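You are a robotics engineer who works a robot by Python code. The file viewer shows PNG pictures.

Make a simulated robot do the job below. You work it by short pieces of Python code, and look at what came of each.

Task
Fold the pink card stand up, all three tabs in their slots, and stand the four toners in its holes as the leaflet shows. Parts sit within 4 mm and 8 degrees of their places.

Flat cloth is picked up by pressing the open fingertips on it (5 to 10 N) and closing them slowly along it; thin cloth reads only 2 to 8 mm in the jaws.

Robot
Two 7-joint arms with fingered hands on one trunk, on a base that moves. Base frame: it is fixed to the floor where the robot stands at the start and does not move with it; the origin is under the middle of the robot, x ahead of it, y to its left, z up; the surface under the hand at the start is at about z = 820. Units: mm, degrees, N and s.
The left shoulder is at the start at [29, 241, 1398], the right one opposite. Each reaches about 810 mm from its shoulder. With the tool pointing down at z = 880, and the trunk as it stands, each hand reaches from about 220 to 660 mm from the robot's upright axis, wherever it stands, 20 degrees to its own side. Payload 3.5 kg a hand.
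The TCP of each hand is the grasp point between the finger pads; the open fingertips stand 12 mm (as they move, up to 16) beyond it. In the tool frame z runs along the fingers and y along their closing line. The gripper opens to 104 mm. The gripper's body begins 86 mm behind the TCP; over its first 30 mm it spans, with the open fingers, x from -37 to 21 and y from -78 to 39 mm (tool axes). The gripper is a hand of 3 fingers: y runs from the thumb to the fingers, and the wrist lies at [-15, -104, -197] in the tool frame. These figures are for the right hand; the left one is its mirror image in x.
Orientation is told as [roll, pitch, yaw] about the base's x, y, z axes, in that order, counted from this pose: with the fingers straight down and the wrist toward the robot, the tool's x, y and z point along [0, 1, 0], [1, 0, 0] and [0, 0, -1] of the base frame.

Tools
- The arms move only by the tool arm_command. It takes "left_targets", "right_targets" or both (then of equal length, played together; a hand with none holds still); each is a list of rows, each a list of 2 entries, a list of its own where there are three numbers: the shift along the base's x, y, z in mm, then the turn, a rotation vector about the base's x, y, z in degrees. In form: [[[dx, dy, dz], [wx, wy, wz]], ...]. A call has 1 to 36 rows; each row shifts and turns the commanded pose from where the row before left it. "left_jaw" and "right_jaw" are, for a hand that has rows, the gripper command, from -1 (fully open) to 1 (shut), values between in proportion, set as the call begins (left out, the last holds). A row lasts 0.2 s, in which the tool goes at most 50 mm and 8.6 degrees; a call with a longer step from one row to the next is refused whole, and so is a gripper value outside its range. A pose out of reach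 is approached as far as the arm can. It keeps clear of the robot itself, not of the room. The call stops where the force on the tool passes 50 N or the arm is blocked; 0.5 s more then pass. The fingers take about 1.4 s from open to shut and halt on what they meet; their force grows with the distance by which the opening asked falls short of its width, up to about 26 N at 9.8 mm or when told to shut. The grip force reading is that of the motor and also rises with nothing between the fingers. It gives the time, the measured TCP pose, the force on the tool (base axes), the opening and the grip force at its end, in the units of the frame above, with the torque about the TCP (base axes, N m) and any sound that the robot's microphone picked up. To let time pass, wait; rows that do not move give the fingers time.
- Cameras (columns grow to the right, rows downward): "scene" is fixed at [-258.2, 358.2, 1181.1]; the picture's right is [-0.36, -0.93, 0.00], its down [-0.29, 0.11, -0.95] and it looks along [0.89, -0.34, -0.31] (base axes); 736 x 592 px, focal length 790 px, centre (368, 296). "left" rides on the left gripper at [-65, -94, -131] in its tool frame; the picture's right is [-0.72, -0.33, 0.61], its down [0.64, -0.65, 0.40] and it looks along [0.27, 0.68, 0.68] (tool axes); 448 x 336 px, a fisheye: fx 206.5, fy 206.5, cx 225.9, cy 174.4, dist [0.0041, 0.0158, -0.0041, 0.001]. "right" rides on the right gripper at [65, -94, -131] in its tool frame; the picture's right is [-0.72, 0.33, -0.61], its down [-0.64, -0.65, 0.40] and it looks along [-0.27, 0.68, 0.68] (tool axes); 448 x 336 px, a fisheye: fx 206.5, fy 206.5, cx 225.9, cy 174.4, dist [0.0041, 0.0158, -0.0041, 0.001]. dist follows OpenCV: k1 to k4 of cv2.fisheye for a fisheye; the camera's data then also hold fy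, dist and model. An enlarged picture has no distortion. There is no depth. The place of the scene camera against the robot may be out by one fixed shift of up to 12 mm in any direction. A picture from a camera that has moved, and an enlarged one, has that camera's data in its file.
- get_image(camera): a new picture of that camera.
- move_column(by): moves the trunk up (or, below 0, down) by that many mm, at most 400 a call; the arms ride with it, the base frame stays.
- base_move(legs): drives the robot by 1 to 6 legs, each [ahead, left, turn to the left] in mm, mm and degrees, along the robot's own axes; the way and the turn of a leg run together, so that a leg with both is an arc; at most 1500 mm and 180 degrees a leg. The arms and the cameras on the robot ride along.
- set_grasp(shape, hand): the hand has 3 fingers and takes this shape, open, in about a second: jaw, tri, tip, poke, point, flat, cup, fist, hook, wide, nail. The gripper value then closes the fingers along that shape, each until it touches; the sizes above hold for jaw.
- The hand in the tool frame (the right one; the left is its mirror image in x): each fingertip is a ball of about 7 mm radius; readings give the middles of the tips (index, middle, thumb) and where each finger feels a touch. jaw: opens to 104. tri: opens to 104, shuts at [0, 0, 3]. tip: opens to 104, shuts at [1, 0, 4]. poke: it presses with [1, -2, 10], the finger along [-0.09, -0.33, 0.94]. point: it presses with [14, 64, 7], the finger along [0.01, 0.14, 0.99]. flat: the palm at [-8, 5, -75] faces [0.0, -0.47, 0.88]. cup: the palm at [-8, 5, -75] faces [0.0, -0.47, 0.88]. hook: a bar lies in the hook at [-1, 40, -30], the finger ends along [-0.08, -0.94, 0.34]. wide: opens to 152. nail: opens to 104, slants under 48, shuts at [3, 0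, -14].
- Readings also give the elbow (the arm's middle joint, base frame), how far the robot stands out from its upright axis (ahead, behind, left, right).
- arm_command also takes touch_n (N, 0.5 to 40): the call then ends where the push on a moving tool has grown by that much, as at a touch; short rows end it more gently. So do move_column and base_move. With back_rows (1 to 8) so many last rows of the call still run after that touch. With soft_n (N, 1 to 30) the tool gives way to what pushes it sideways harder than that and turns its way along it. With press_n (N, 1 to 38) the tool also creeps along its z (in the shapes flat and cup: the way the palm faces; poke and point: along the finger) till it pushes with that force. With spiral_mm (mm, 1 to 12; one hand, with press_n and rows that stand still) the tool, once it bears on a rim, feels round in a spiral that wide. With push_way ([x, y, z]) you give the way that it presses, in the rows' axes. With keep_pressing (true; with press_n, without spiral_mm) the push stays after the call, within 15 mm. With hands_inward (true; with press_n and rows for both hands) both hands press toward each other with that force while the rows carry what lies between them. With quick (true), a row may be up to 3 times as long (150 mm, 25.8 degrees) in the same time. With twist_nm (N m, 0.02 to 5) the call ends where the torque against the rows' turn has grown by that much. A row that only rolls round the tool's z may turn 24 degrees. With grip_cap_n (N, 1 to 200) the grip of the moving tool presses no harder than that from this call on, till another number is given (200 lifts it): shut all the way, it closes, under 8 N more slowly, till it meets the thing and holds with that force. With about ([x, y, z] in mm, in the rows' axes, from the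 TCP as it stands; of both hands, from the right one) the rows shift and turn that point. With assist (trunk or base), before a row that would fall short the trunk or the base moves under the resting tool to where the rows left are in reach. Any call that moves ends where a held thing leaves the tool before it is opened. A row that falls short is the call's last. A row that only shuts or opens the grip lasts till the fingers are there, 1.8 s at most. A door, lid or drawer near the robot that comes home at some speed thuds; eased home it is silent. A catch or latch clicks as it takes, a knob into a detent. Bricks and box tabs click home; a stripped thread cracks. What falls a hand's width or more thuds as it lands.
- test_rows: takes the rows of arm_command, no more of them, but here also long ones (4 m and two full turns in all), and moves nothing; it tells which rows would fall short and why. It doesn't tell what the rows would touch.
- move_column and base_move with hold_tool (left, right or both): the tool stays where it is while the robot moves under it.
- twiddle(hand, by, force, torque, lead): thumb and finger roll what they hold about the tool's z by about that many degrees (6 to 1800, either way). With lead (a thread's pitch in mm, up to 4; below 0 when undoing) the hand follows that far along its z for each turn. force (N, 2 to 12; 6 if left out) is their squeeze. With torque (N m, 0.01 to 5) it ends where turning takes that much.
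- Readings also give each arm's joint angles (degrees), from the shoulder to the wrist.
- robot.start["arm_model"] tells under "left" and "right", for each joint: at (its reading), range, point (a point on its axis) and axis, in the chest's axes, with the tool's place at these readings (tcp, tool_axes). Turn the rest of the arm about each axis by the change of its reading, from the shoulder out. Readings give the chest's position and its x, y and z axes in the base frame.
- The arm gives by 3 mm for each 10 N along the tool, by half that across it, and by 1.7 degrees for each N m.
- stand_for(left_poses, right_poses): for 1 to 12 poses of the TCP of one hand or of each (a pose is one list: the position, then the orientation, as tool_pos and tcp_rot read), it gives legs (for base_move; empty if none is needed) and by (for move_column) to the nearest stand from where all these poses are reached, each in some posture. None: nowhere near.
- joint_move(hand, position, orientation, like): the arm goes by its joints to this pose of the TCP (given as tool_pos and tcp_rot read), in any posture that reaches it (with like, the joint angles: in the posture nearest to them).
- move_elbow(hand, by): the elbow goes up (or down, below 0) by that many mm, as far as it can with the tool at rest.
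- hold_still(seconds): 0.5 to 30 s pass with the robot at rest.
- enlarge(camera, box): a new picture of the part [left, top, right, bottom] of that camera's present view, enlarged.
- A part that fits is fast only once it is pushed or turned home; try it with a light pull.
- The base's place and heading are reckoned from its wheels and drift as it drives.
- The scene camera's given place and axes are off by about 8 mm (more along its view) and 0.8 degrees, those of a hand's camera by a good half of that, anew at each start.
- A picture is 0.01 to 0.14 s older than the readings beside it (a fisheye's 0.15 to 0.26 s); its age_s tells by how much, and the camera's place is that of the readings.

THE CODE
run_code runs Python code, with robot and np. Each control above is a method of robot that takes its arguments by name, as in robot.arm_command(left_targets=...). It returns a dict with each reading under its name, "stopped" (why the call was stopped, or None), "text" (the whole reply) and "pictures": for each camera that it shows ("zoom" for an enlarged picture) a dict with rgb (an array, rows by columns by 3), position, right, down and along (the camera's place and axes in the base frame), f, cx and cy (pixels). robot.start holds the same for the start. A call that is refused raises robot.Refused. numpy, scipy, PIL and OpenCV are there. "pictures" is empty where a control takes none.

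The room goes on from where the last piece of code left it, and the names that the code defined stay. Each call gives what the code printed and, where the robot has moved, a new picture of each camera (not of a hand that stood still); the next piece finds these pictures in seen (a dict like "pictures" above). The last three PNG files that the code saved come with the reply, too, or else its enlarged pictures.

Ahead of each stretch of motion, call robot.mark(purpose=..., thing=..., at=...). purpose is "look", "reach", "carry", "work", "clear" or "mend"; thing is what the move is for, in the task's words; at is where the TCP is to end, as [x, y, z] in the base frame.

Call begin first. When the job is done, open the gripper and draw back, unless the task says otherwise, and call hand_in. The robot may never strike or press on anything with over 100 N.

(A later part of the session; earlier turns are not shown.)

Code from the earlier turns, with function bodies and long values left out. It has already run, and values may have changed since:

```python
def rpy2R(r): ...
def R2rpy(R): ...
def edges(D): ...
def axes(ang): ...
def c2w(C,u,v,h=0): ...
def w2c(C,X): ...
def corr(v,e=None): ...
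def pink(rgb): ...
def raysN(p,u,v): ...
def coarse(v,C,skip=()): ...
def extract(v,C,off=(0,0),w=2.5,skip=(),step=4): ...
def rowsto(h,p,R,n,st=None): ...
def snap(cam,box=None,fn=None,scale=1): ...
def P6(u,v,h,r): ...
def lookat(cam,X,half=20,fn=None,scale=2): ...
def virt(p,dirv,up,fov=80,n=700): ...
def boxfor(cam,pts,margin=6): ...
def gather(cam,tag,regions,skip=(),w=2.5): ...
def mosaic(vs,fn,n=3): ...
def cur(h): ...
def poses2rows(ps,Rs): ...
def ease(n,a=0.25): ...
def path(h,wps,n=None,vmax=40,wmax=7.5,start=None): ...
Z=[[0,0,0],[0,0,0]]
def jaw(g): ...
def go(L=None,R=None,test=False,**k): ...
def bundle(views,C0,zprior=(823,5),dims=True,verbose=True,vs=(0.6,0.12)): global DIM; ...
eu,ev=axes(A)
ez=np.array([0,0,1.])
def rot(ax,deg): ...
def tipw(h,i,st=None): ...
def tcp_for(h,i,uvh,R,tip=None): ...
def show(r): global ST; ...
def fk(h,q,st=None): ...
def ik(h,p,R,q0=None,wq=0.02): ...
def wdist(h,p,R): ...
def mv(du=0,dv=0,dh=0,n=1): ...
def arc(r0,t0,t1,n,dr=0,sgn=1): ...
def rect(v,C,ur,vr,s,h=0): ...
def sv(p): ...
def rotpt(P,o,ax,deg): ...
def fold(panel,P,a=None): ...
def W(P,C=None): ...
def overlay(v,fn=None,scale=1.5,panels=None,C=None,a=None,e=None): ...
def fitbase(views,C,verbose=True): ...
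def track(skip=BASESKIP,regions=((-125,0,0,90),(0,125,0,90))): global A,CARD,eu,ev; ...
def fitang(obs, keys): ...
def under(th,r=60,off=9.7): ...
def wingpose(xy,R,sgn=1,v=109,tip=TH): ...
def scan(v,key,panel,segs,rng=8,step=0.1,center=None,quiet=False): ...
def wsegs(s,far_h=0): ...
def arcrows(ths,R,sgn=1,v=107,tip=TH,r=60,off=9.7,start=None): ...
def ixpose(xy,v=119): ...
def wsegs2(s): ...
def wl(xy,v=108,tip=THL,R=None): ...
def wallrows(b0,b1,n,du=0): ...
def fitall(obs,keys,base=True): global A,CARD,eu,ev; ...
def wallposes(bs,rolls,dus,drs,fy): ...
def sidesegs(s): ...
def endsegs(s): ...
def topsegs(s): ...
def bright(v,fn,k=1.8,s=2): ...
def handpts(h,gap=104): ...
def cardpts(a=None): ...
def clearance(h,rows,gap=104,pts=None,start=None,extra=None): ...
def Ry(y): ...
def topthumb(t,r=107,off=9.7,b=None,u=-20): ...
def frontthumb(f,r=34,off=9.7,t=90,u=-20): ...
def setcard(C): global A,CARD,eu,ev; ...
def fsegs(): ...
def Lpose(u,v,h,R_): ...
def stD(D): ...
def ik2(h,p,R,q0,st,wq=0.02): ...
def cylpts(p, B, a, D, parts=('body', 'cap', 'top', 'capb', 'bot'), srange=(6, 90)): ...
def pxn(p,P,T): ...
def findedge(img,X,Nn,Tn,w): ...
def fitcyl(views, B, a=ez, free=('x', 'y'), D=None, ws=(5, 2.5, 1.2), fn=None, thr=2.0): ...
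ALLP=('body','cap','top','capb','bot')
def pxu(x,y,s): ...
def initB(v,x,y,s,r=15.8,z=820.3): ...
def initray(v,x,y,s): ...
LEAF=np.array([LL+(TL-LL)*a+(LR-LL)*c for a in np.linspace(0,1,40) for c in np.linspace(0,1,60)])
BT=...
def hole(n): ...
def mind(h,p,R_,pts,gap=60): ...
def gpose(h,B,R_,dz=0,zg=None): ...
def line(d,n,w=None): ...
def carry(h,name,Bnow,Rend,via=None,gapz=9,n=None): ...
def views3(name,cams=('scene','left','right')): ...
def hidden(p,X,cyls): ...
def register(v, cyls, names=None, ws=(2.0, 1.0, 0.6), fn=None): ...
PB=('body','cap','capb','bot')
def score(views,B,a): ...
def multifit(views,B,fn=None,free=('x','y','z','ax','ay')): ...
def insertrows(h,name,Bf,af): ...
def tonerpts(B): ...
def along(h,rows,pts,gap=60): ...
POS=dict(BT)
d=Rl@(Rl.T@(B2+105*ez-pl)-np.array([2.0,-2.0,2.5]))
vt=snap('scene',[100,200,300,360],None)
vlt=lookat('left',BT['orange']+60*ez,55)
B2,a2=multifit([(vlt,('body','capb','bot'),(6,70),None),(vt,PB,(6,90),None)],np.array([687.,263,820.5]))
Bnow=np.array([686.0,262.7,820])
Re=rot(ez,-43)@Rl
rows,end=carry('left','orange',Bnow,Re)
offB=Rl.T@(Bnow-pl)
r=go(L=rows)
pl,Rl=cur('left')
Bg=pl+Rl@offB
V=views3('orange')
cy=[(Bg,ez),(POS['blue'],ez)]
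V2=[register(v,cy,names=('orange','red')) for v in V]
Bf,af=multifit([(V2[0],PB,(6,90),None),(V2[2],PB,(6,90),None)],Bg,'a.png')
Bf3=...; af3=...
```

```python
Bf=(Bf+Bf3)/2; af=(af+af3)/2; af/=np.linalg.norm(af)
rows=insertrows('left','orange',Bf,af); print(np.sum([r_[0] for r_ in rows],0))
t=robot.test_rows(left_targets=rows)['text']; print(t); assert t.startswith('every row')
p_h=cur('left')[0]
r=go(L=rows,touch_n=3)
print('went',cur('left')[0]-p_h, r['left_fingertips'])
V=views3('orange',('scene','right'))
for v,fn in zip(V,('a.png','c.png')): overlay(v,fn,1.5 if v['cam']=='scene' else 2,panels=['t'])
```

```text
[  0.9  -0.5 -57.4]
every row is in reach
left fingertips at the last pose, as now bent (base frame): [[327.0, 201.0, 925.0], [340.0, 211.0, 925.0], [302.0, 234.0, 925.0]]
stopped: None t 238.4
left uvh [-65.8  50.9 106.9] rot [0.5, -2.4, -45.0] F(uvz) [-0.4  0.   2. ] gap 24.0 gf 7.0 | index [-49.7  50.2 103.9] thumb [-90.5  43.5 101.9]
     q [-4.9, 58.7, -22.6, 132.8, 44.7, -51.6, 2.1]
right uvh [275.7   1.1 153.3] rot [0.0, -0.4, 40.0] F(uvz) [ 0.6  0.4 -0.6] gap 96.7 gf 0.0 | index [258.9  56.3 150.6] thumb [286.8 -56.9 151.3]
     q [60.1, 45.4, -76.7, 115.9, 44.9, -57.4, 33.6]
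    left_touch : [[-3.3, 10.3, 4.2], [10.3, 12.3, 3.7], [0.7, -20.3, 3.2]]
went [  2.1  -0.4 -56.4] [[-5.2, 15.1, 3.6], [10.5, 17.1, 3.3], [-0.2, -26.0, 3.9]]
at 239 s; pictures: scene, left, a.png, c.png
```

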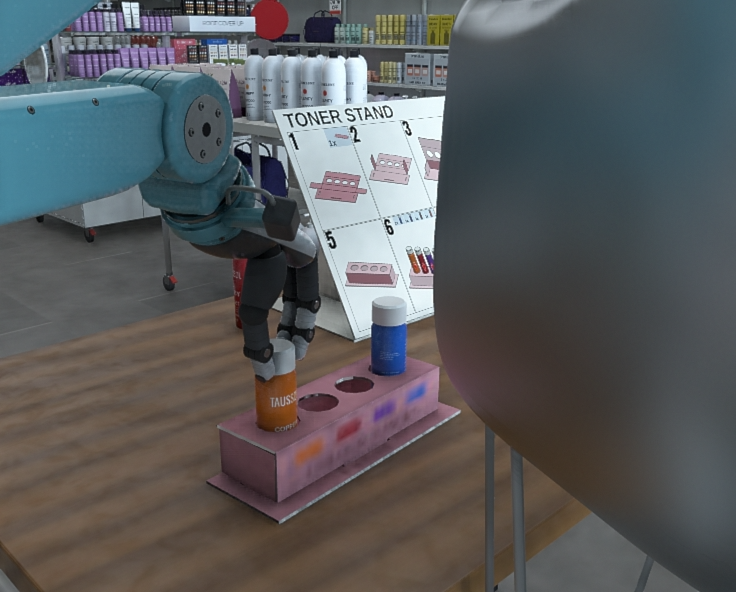

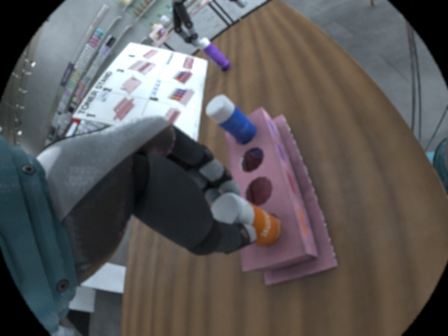

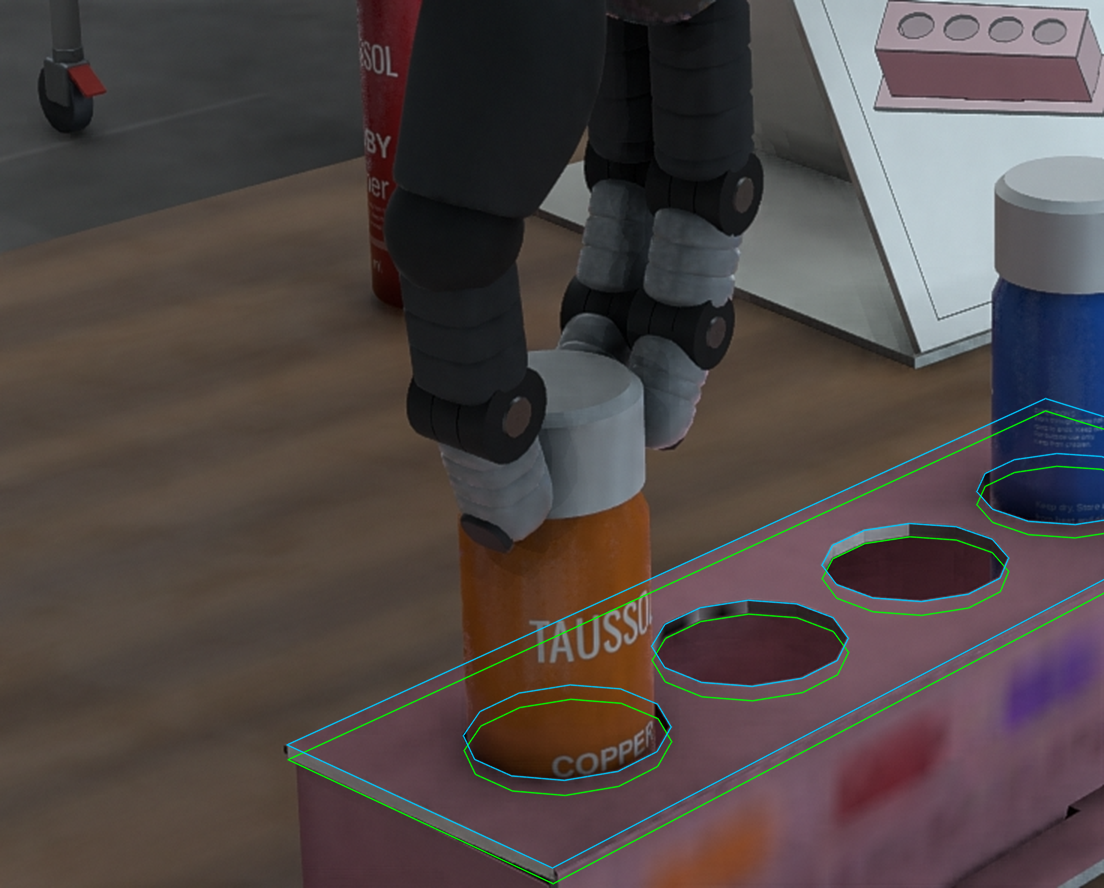

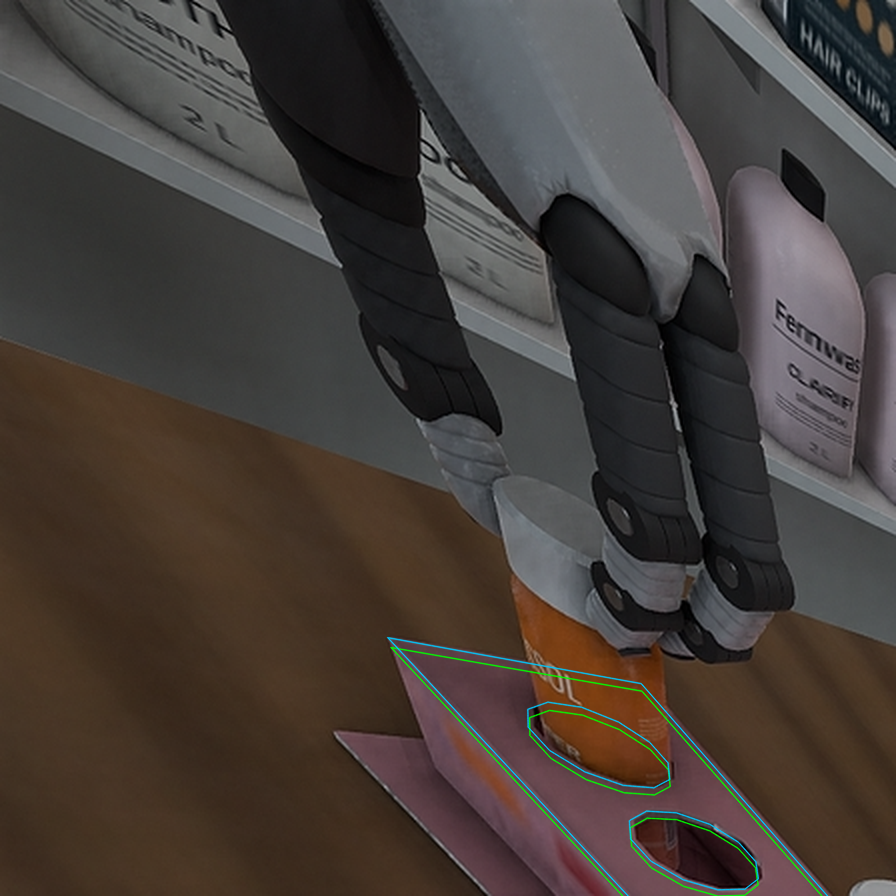

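```python
POS['orange']=np.r_[hole('orange')[:2],823.1]
RR=rpy2R([0,-1.5,-6])
Bred=BT['red']+np.array([-3.0,-1.5,0])
preR=gpose('left',Bred,RR,32); gR=gpose('left',Bred,RR); print(wdist('left',*preR),wdist('left',*gR))
pl,Rl=cur('left')
rows=path('left',[(pl+np.array([0,0,24.]),Rl),(pl+np.array([45,-2,48.]),rot(ez,3)@Rl),(np.array([590,180,985.]),rpy2R([0,-2,-15])),preR],n=14,vmax=36)
print(max(np.linalg.norm(r_[0]) for r_ in rows))
dn=line([0,0,-32],3)
print('leaflet',along('left',rows+dn,LEAF,62)); print('toners',along('left',rows+dn,np.concatenate([tonerpts(B) for B in POS.values()]),62))
go(L=rows+dn,test=True)
for yaw in(-8,-15,-22):
    Re=rot(ez,yaw+6)@RR; ph=gpose('left',hole('red')+9*ez,Re)[0]
    r2=path('left',[(gR[0]+[-100,10,60],RR),(ph+[70,0,15],Re),(ph,Re),(ph-57*ez,Re)],n=12,start=gR)
    print(yaw,wdist('left',ph,Re)); go(L=rows+dn+r2,test=True)
```

```text
551.410014599384 561.0768099236477
35.248690132703864
leaflet [276, 280, 266, 238, 211, 182, 152, 122, 95, 72, 55, 45, 39, 38, 39, 40, 41]
toners [8, 8, 14, 25, 39, 63, 92, 109, 78, 53, 36, 26, 20, 21, 15, 12, 12]
every row is in reach
left fingertips at the last pose, as now bent (base frame): [[691.0, 157.0, 923.0], [695.0, 174.0, 923.0], [651.0, 167.0, 923.0]]
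-8 232.7882624536096
every row is in reach
left fingertips at the last pose, as now bent (base frame): [[355.0, 171.0, 925.0], [360.0, 188.0, 925.0], [315.0, 183.0, 925.0]]
-15 234.96399120253
every row is in reach
left fingertips at the last pose, as now bent (base frame): [[354.0, 169.0, 925.0], [360.0, 185.0, 925.0], [316.0, 186.0, 925.0]]
-22 239.2111957382272
every row is in reach
left fingertips at the last pose, as now bent (base frame): [[353.0, 168.0, 925.0], [361.0, 183.0, 925.0], [317.0, 189.0, 925.0]]
at 241 s; pictures: scene
```

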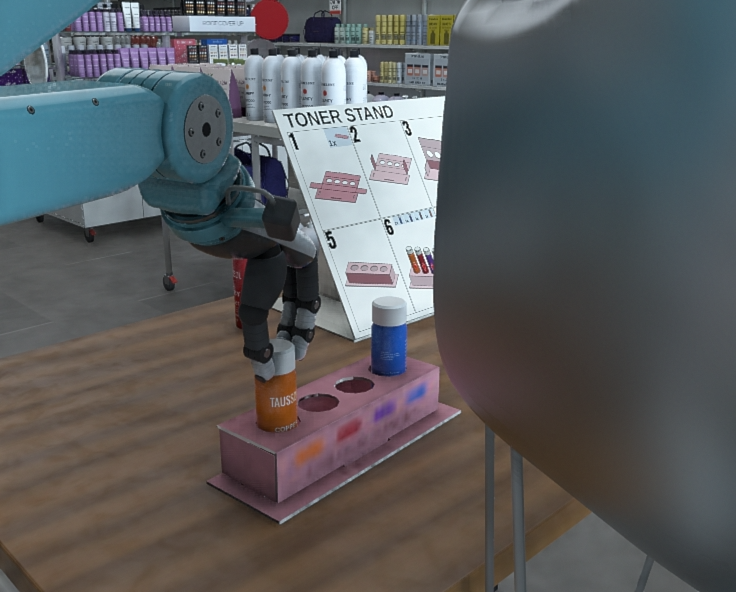

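```python
RR=rpy2R([0,0,-6]); preR=gpose('left',Bred,RR,32); gR=gpose('left',Bred,RR); print(wdist('left',*gR))
rows=path('left',[(pl+np.array([0,0,24.]),Rl),(pl+np.array([45,-2,48.]),rot(ez,3)@Rl),(np.array([590,180,985.]),rpy2R([0,-1,-15])),preR],n=14,vmax=36)
print('leaflet',along('left',rows+dn,LEAF,62))
t=robot.test_rows(left_targets=rows+dn)['text']; print(t); assert t.startswith('every row')
robot.mark(purpose='clear',thing='orange toner',at=pl.tolist())
r=go(L=[Z,Z],left_jaw=jaw(62))
assert r['left_finger_gap']>52 and 'left_touch' not in r
robot.mark(purpose='reach',thing='red toner',at=gR[0].tolist())
r=go(L=rows,touch_n=None) if False else go(L=rows)
vt=snap('scene',[150,190,350,350],None)
vlt=lookat('left',BT['red']+70*ez,55)
B1,_,_=fitcyl([(vt,ALLP,(6,90),None)],BT['red'],free=('x','y'),ws=(2,1.2,1),fn='a.png')
B2,a2,_=fitcyl([(vlt,ALLP,(6,90),None)],BT['red']+[-4,-1,1.2],free=('x','y','z'),ws=(3,2,1),fn='b.png')
pl,Rl=cur('left'); print('toner in tool (left cam)',Rl.T@(B2+105*ez-pl),'(scene)',Rl.T@(B1+105*ez-pl))
```

```text
565.095290359047
leaflet [276, 280, 266, 238, 211, 182, 152, 122, 94, 71, 55, 45, 38, 38, 38, 39, 40]
every row is in reach
left fingertips at the last pose, as now bent (base frame): [[691.0, 157.0, 923.0], [695.0, 174.0, 923.0], [651.0, 167.0, 924.0]]
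stopped: None t 244.6
left uvh [-66.7  50.9 106.3] rot [0.5, -2.3, -45.0] F(uvz) [-0.4 -0.1 -1.1] gap 59.9 gf 0.1 | index [-27.6  56.3 103.2] thumb [-103.7   40.   102.7]
     q [-4.9, 58.6, -22.6, 132.8, 44.6, -51.5, 2.0]
right uvh [275.6   1.2 153.4] rot [0.0, -0.4, 40.0] F(uvz) [-1.   0.2  0.9] gap 96.7 gf 0.0 | index [258.8  56.4 150.7] thumb [286.7 -56.8 151.4]
     q [60.1, 45.4, -76.7, 115.9, 44.9, -57.5, 33.6]
    left_mean force : [-0.08, 0.06, 1.17]
    right_mean force : [0.02, -0.08, -0.05]
stopped: None t 247.8
left uvh [149.1 338.9 136.5] rot [-0.2, 0.5, -5.8] F(uvz) [ 0.8 -0.1  0.5] gap 59.9 gf 0.0 | index [175.9 367.5 131.6] thumb [127.3 307.  134.8]
     q [60.2, 7.7, -35.5, 45.3, 24.7, -58.5, 14.8]
right uvh [275.6   1.3 153.3] rot [0.0, -0.4, 40.0] F(uvz) [ 0.  -0.6  0.1] gap 96.7 gf 0.2 | index [258.9  56.5 150.6] thumb [286.8 -56.8 151.3]
     q [60.1, 45.4, -76.7, 115.9, 44.9, -57.5, 33.6]
left px [266.7 222.3]
fit {'x': 680.5, 'y': 165.77} n 65 med res mm 0.05
fit {'x': 676.87, 'y': 166.58, 'z': 820.59} n 65 med res mm 0.14
toner in tool (left cam) [ 3.   0.7 34. ] (scene) [ 2.5  4.4 34.6]
at 248 s; pictures: scene, left, a.png, b.png
```

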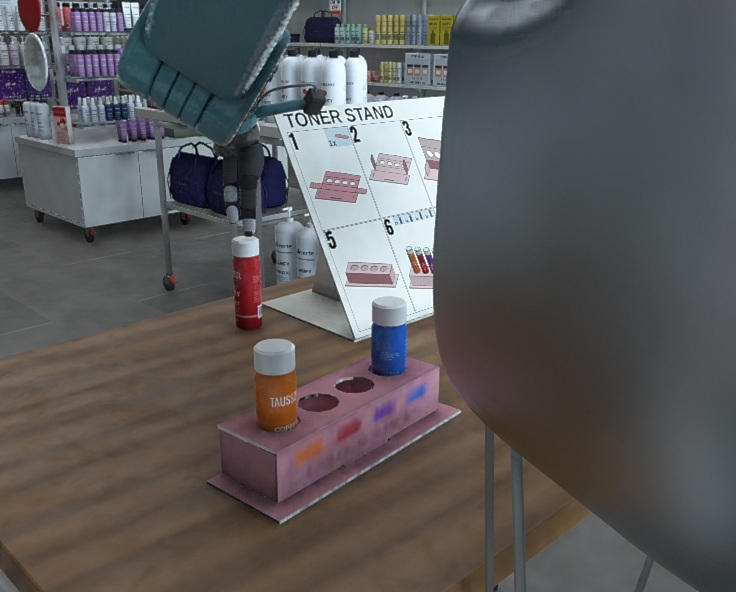

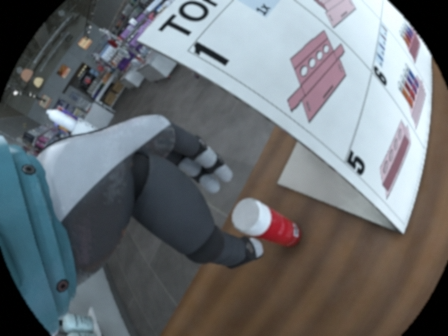

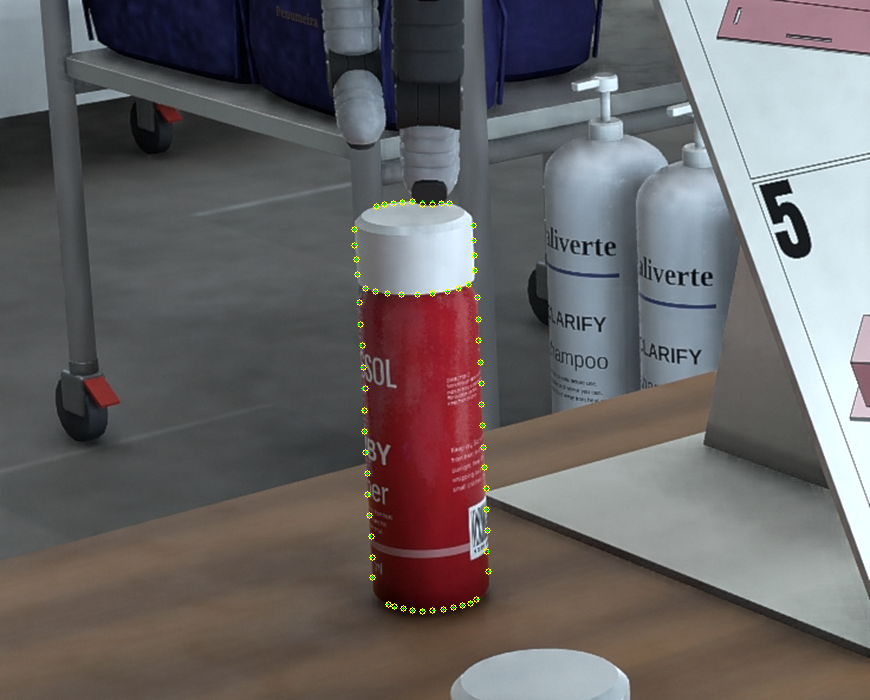

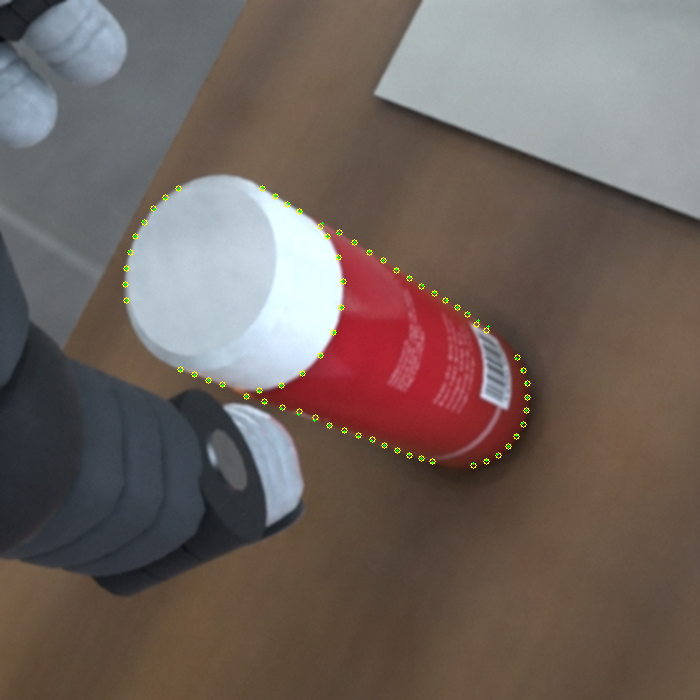

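```python
d=Rl@(Rl.T@(B2+105*ez-pl)-np.array([2.0,-2.8,2.5])); print(d)
r=go(L=line(d,4))
r=go(L=[Z]*5,left_jaw=1.0,grip_cap_n=7)
print(r['left_fingertips'])
pl,Rl=cur('left')
vt=snap('scene',[150,200,350,360],None); vlt=lookat('left',BT['red']+60*ez,55)
B3,a3=multifit([(vlt,('body','capb','bot'),(6,70),None),(vt,PB,(6,90),None)],B2,'a.png')
Bnow=np.r_[B3[:2],820]
Re=rot(ez,-10)@Rl
H=hole('red')
rows,end=carry('left','red',Bnow,Re,via=[Bnow+np.array([-70,22,52.]),H+130*ev+8*eu+14*ez,H+50*ev+14*ez]); print(wdist('left',end,Re))
print('leaflet',along('left',rows,LEAF,35)); print('toners',along('left',rows+line([0,0,-57],3),np.concatenate([tonerpts(POS[k]) for k in('orange','blue')]),50))
go(L=rows+line([0,0,-57],3),test=True)
```

```text
[  3.3   0.5 -31.5]
stopped: None t 251.3
left uvh [149.5 343.3 103.3] rot [-0.2, 0.4, -6.0] F(uvz) [ 0.6 -0.6 -0.5] gap 59.9 gf 0.1 | index [176.4 371.8  98.5] thumb [127.6 311.4 101.5]
     q [60.5, 5.3, -35.5, 36.5, 24.7, -51.3, 12.6]
right uvh [275.6   1.2 153.4] rot [0.0, -0.4, 40.0] F(uvz) [-0.1 -0.3 -0.2] gap 96.7 gf 0.0 | index [258.8  56.4 150.7] thumb [286.7 -56.8 151.4]
     q [60.1, 45.4, -76.7, 115.9, 44.9, -57.5, 33.6]
stopped: None t 253.9
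left uvh [149.6 343.3 103.4] rot [-0.2, 0.4, -6.0] F(uvz) [-0.7 -0.3  0.1] gap 25.3 gf 7.2 | index [165.5 355.9  99.8] thumb [136.6 324.3 100. ]
     q [60.5, 5.3, -35.5, 36.5, 24.7, -51.3, 12.6]
right uvh [275.6   1.2 153.3] rot [0.0, -0.4, 40.0] F(uvz) [-0.4  0.1 -0.1] gap 96.7 gf 0.1 | index [258.8  56.4 150.6] thumb [286.7 -56.8 151.3]
     q [60.1, 45.4, -76.7, 115.9, 44.9, -57.5, 33.6]
    left_mean force : [0.13, -0.05, 0.13]
    left_touch : [[-3.7, 15.1, 3.5], [8.0, 15.4, 3.7], [0.6, -18.2, 3.7]]
    right_mean force : [-0.11, -0.05, -0.14]
[[-5.9, 19.4, 3.5], [10.8, 18.9, 3.6], [-0.1, -23.0, 3.6]]
left px [258.7 219.9]
scores [923, 915, 911, 906, 901, 888, 887, 886, 885, 801]
fit {'x': 676.17, 'y': 166.25, 'z': 820.99, 'ax': 0.019, 'ay': 0.001} n 103 med res mm 0.19
foot path (u,v,h) [[145, 337, 5], [140, 330, 18], [125, 316, 33], [102, 296, 46], [80, 277, 52], [56, 257, 55], [32, 237, 58], [9, 216, 60], [-10, 192, 60], [-22, 166, 61], [-24, 135, 61], [-24, 103, 61], [-25, 79, 59], [-24, 62, 57], [-24, 53, 56]]
244.54865868741084
leaflet [43, 43, 45, 56, 75, 97, 123, 151, 178, 201, 219, 233, 248, 260, 267]
toners [193, 195, 194, 190, 181, 165, 154, 137, 111, 86, 62, 47, 41, 39, 39, 24, 11, 10]
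every row is in reach
left fingertips at the last pose, as now bent (base frame): [[363.0, 165.0, 925.0], [367.0, 182.0, 925.0], [323.0, 183.0, 926.0]]
at 256 s; pictures: scene, left, a.png
```

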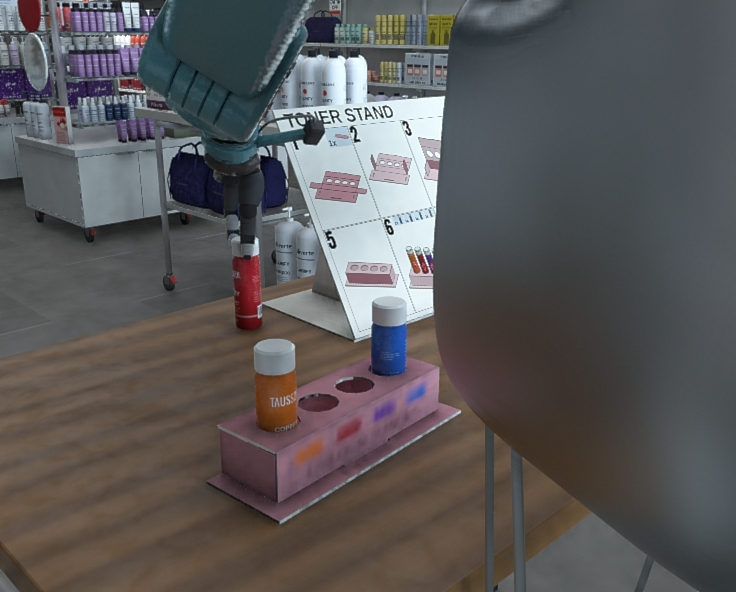

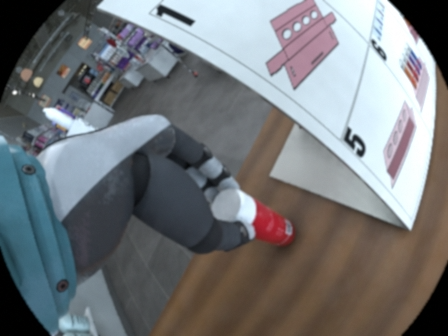

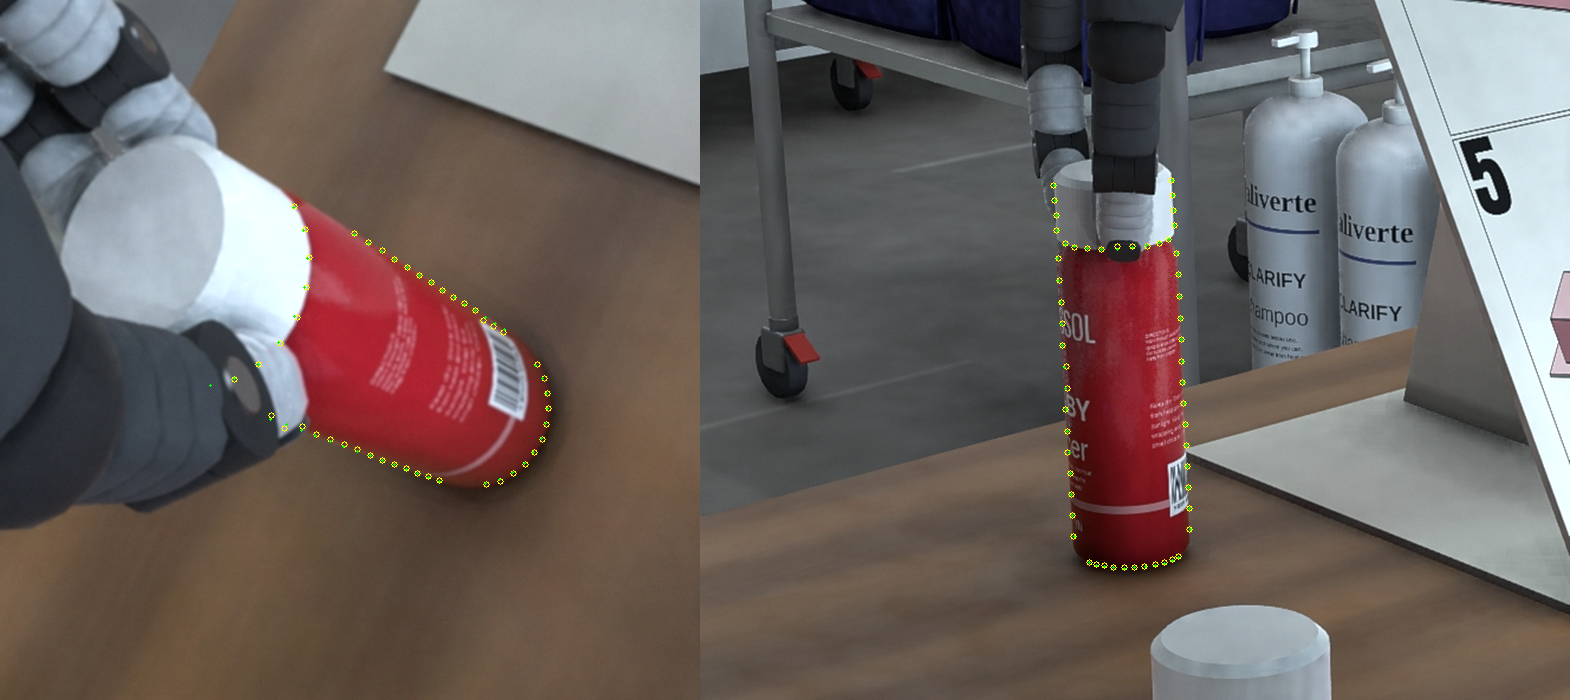

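```python
offB=Rl.T@(Bnow-pl)
robot.mark(purpose='carry',thing='red toner',at=(end-55.5*ez).tolist())
r=go(L=rows); print(r['left_elbow'])
pl,Rl=cur('left'); Bg=pl+Rl@offB
V=views3('red')
overlay(V[0],'c.png',1.5,panels=['t'])
cy=[(Bg,ez),(POS['blue'],ez),(POS['orange'],ez)]
V2=[register(v,cy,names=('red','purple')) for v in V]
Bf,af=multifit([(V2[0],PB,(6,90),None),(V2[2],PB,(6,90),None)],Bg,'a.png')
print('foot-hole',Bf-hole('red'),np.degrees(af[:2]),'kin',Bg-hole('red'))
Bf3,af3,_=fitcyl([(V2[0],PB,(6,90),None),(V2[1],('body','capb','bot'),(6,70),None)],Bf,af,free=('x','y','z','ax','ay'),ws=(1.5,1.0,0.8),fn='b.png')
print('scene+left',Bf3-hole('red'),np.degrees(af3[:2]))
```

```text
stopped: None t 259.5
left uvh [-21.1  54.  163.1] rot [-0.2, 0.1, -15.6] F(uvz) [-0.4 -0.7 -1.1] gap 25.2 gf 6.8 | index [ -3.3  63.8 159.6] thumb [-37.1  37.5 159.6]
     q [10.2, 40.5, -30.1, 142.3, 20.6, -88.3, 36.3]
right uvh [275.5   1.1 153.4] rot [0.0, -0.4, 40.0] F(uvz) [-0.6  0.3 -0.1] gap 96.7 gf 0.0 | index [258.8  56.3 150.7] thumb [286.7 -56.9 151.4]
     q [60.1, 45.4, -76.7, 115.9, 44.9, -57.4, 33.6]
    left_touch : [[-4.2, 15.0, 3.7], [8.0, 14.9, 4.1], [0.8, -18.2, 2.6]]
[95.2, 425.7, 1070.5]
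scene shift [-0.3  0.2  0.1] n 19 med 0.02
left shift [0.2 1.4 0.7] n 20 med 0.02
right shift [0.5 0.4 0.7] n 16 med 0.06
scores [1084, 873, 866, 857, 849, 848, 754, 702, 663, 659]
fit {'x': 343.62, 'y': 177.57, 'z': 879.79, 'ax': 0.012, 'ay': 0.005} n 112 med res mm 0.15
foot-hole [ 1.2 -1.1 10.1] [0.7 0.3] kin [-1.2 -0.8 10. ]
fit {'x': 342.47, 'y': 178.01, 'z': 879.96, 'ax': 0.015, 'ay': 0.001} n 103 med res mm 0.15
scene+left [ 0.1 -0.7 10.3] [0.9 0.1]
at 260 s; pictures: scene, left, c.png, a.png, b.png
```

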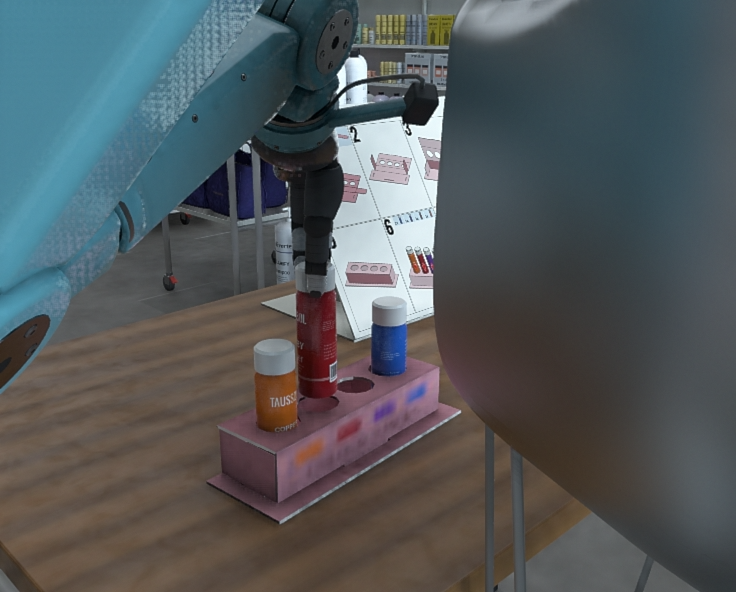

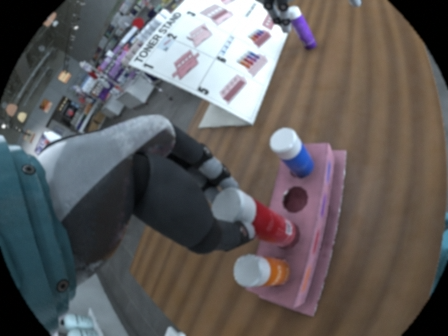

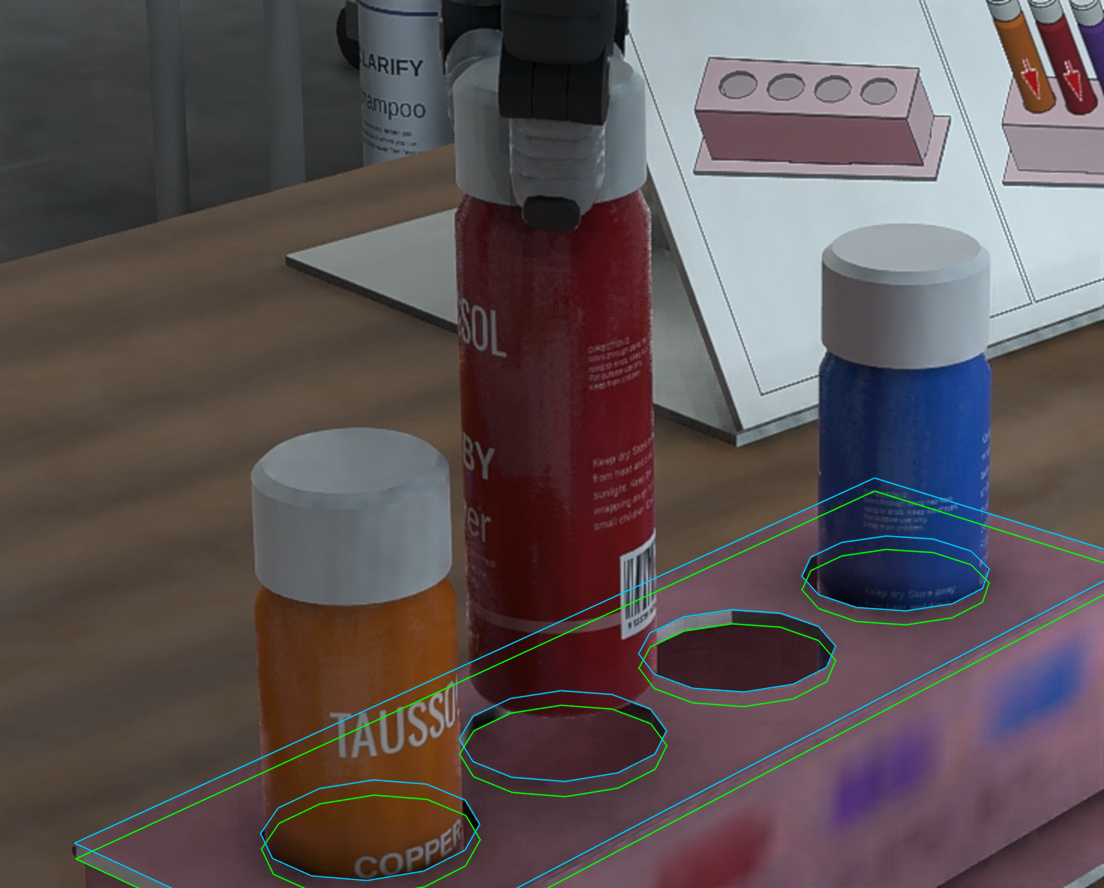

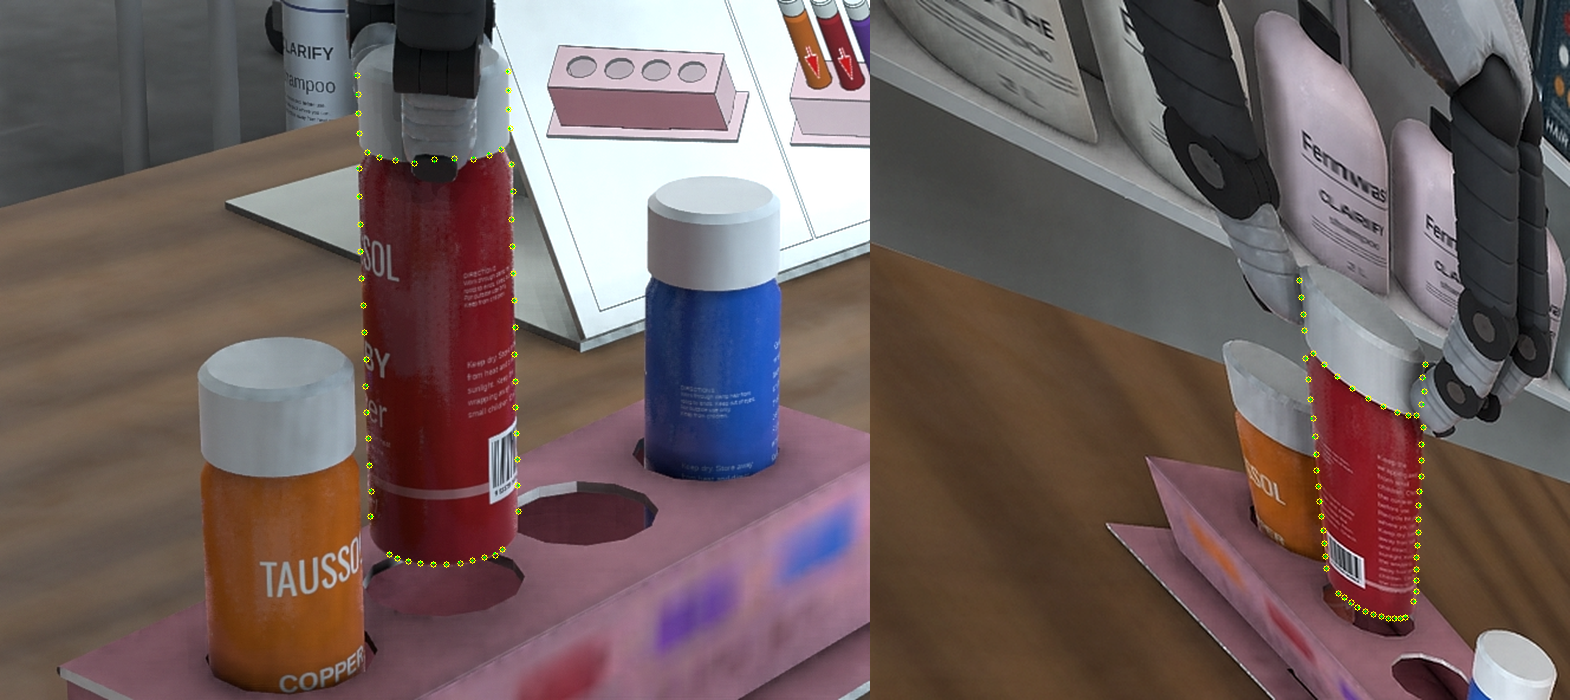

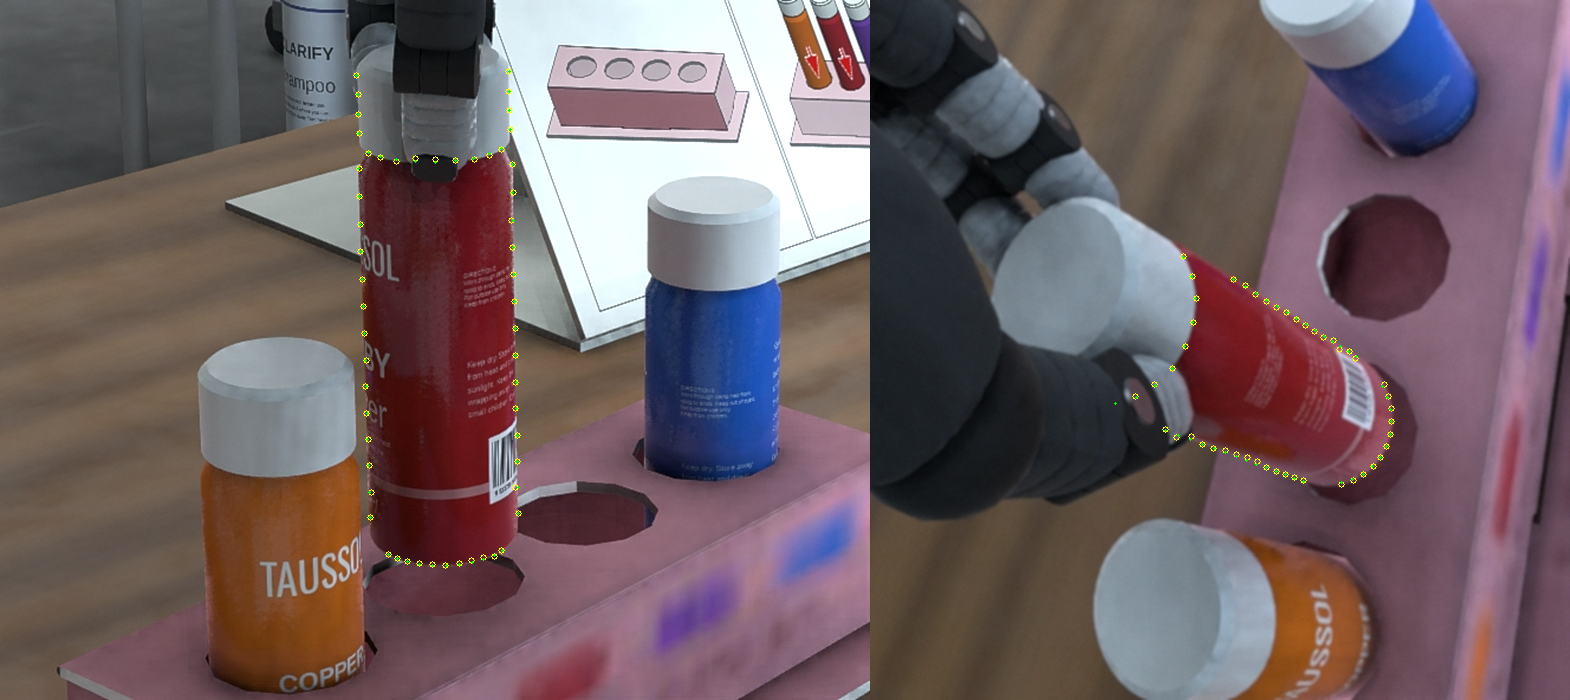

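```python
Bf=(Bf+Bf3)/2; af=(af+af3)/2; af/=np.linalg.norm(af)
rows=insertrows('left','red',Bf,af); print(np.sum([r_[0] for r_ in rows],0))
t=robot.test_rows(left_targets=rows)['text']; print(t); assert t.startswith('every row')
p_h=cur('left')[0]
r=go(L=rows,touch_n=3)
print('went',cur('left')[0]-p_h, r['left_fingertips'])
V=views3('red',('scene','right'))
for v,fn in zip(V,('a.png','c.png')): overlay(v,fn,1.5 if v['cam']=='scene' else 2,panels=['t'])
vp=lookat('right',BT['purple']+60*ez,40,'b.png',2)
```

```text
[ -2.1   0.6 -57.7]
every row is in reach
left fingertips at the last pose, as now bent (base frame): [[360.0, 166.0, 923.0], [365.0, 183.0, 924.0], [322.0, 184.0, 925.0]]
stopped: stopped in row 6 (left hand): the force on the tool changed by as much as was asked; the commanded pose now lies on the row's line, as far along as the tool got t 263.7
left uvh [-21.8  53.8 152.8] rot [0.4, -0.4, -15.7] F(uvz) [1.1 0.2 1.1] gap 25.1 gf 7.3 | index [ -3.7  63.8 148.5] thumb [-38.7  37.1 149.9]
     q [8.2, 40.8, -30.9, 141.6, 18.1, -85.8, 36.1]
right uvh [275.6   1.  153.3] rot [0.0, -0.4, 40.0] F(uvz) [-0.7  0.5 -0.3] gap 96.7 gf 0.1 | index [258.8  56.2 150.6] thumb [286.7 -57.1 151.3]
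     q [60.1, 45.4, -76.7, 115.9, 44.9, -57.4, 33.6]
    left_touch : [[-4.9, 15.3, 4.1], [8.2, 14.0, 2.7], [0.9, -17.7, 2.7]]
    stopped in row 6 (left hand) : the force on the tool changed by as much as was asked; the commanded pose now lies on the row's line, as far along as the tool got
went [ -0.6   0.5 -10.3] [[-6.0, 19.8, 4.4], [11.1, 18.5, 2.7], [0.4, -23.7, 2.8]]
right px [274.4 269.3]
at 265 s; pictures: scene, left, a.png, c.png, b.png
```

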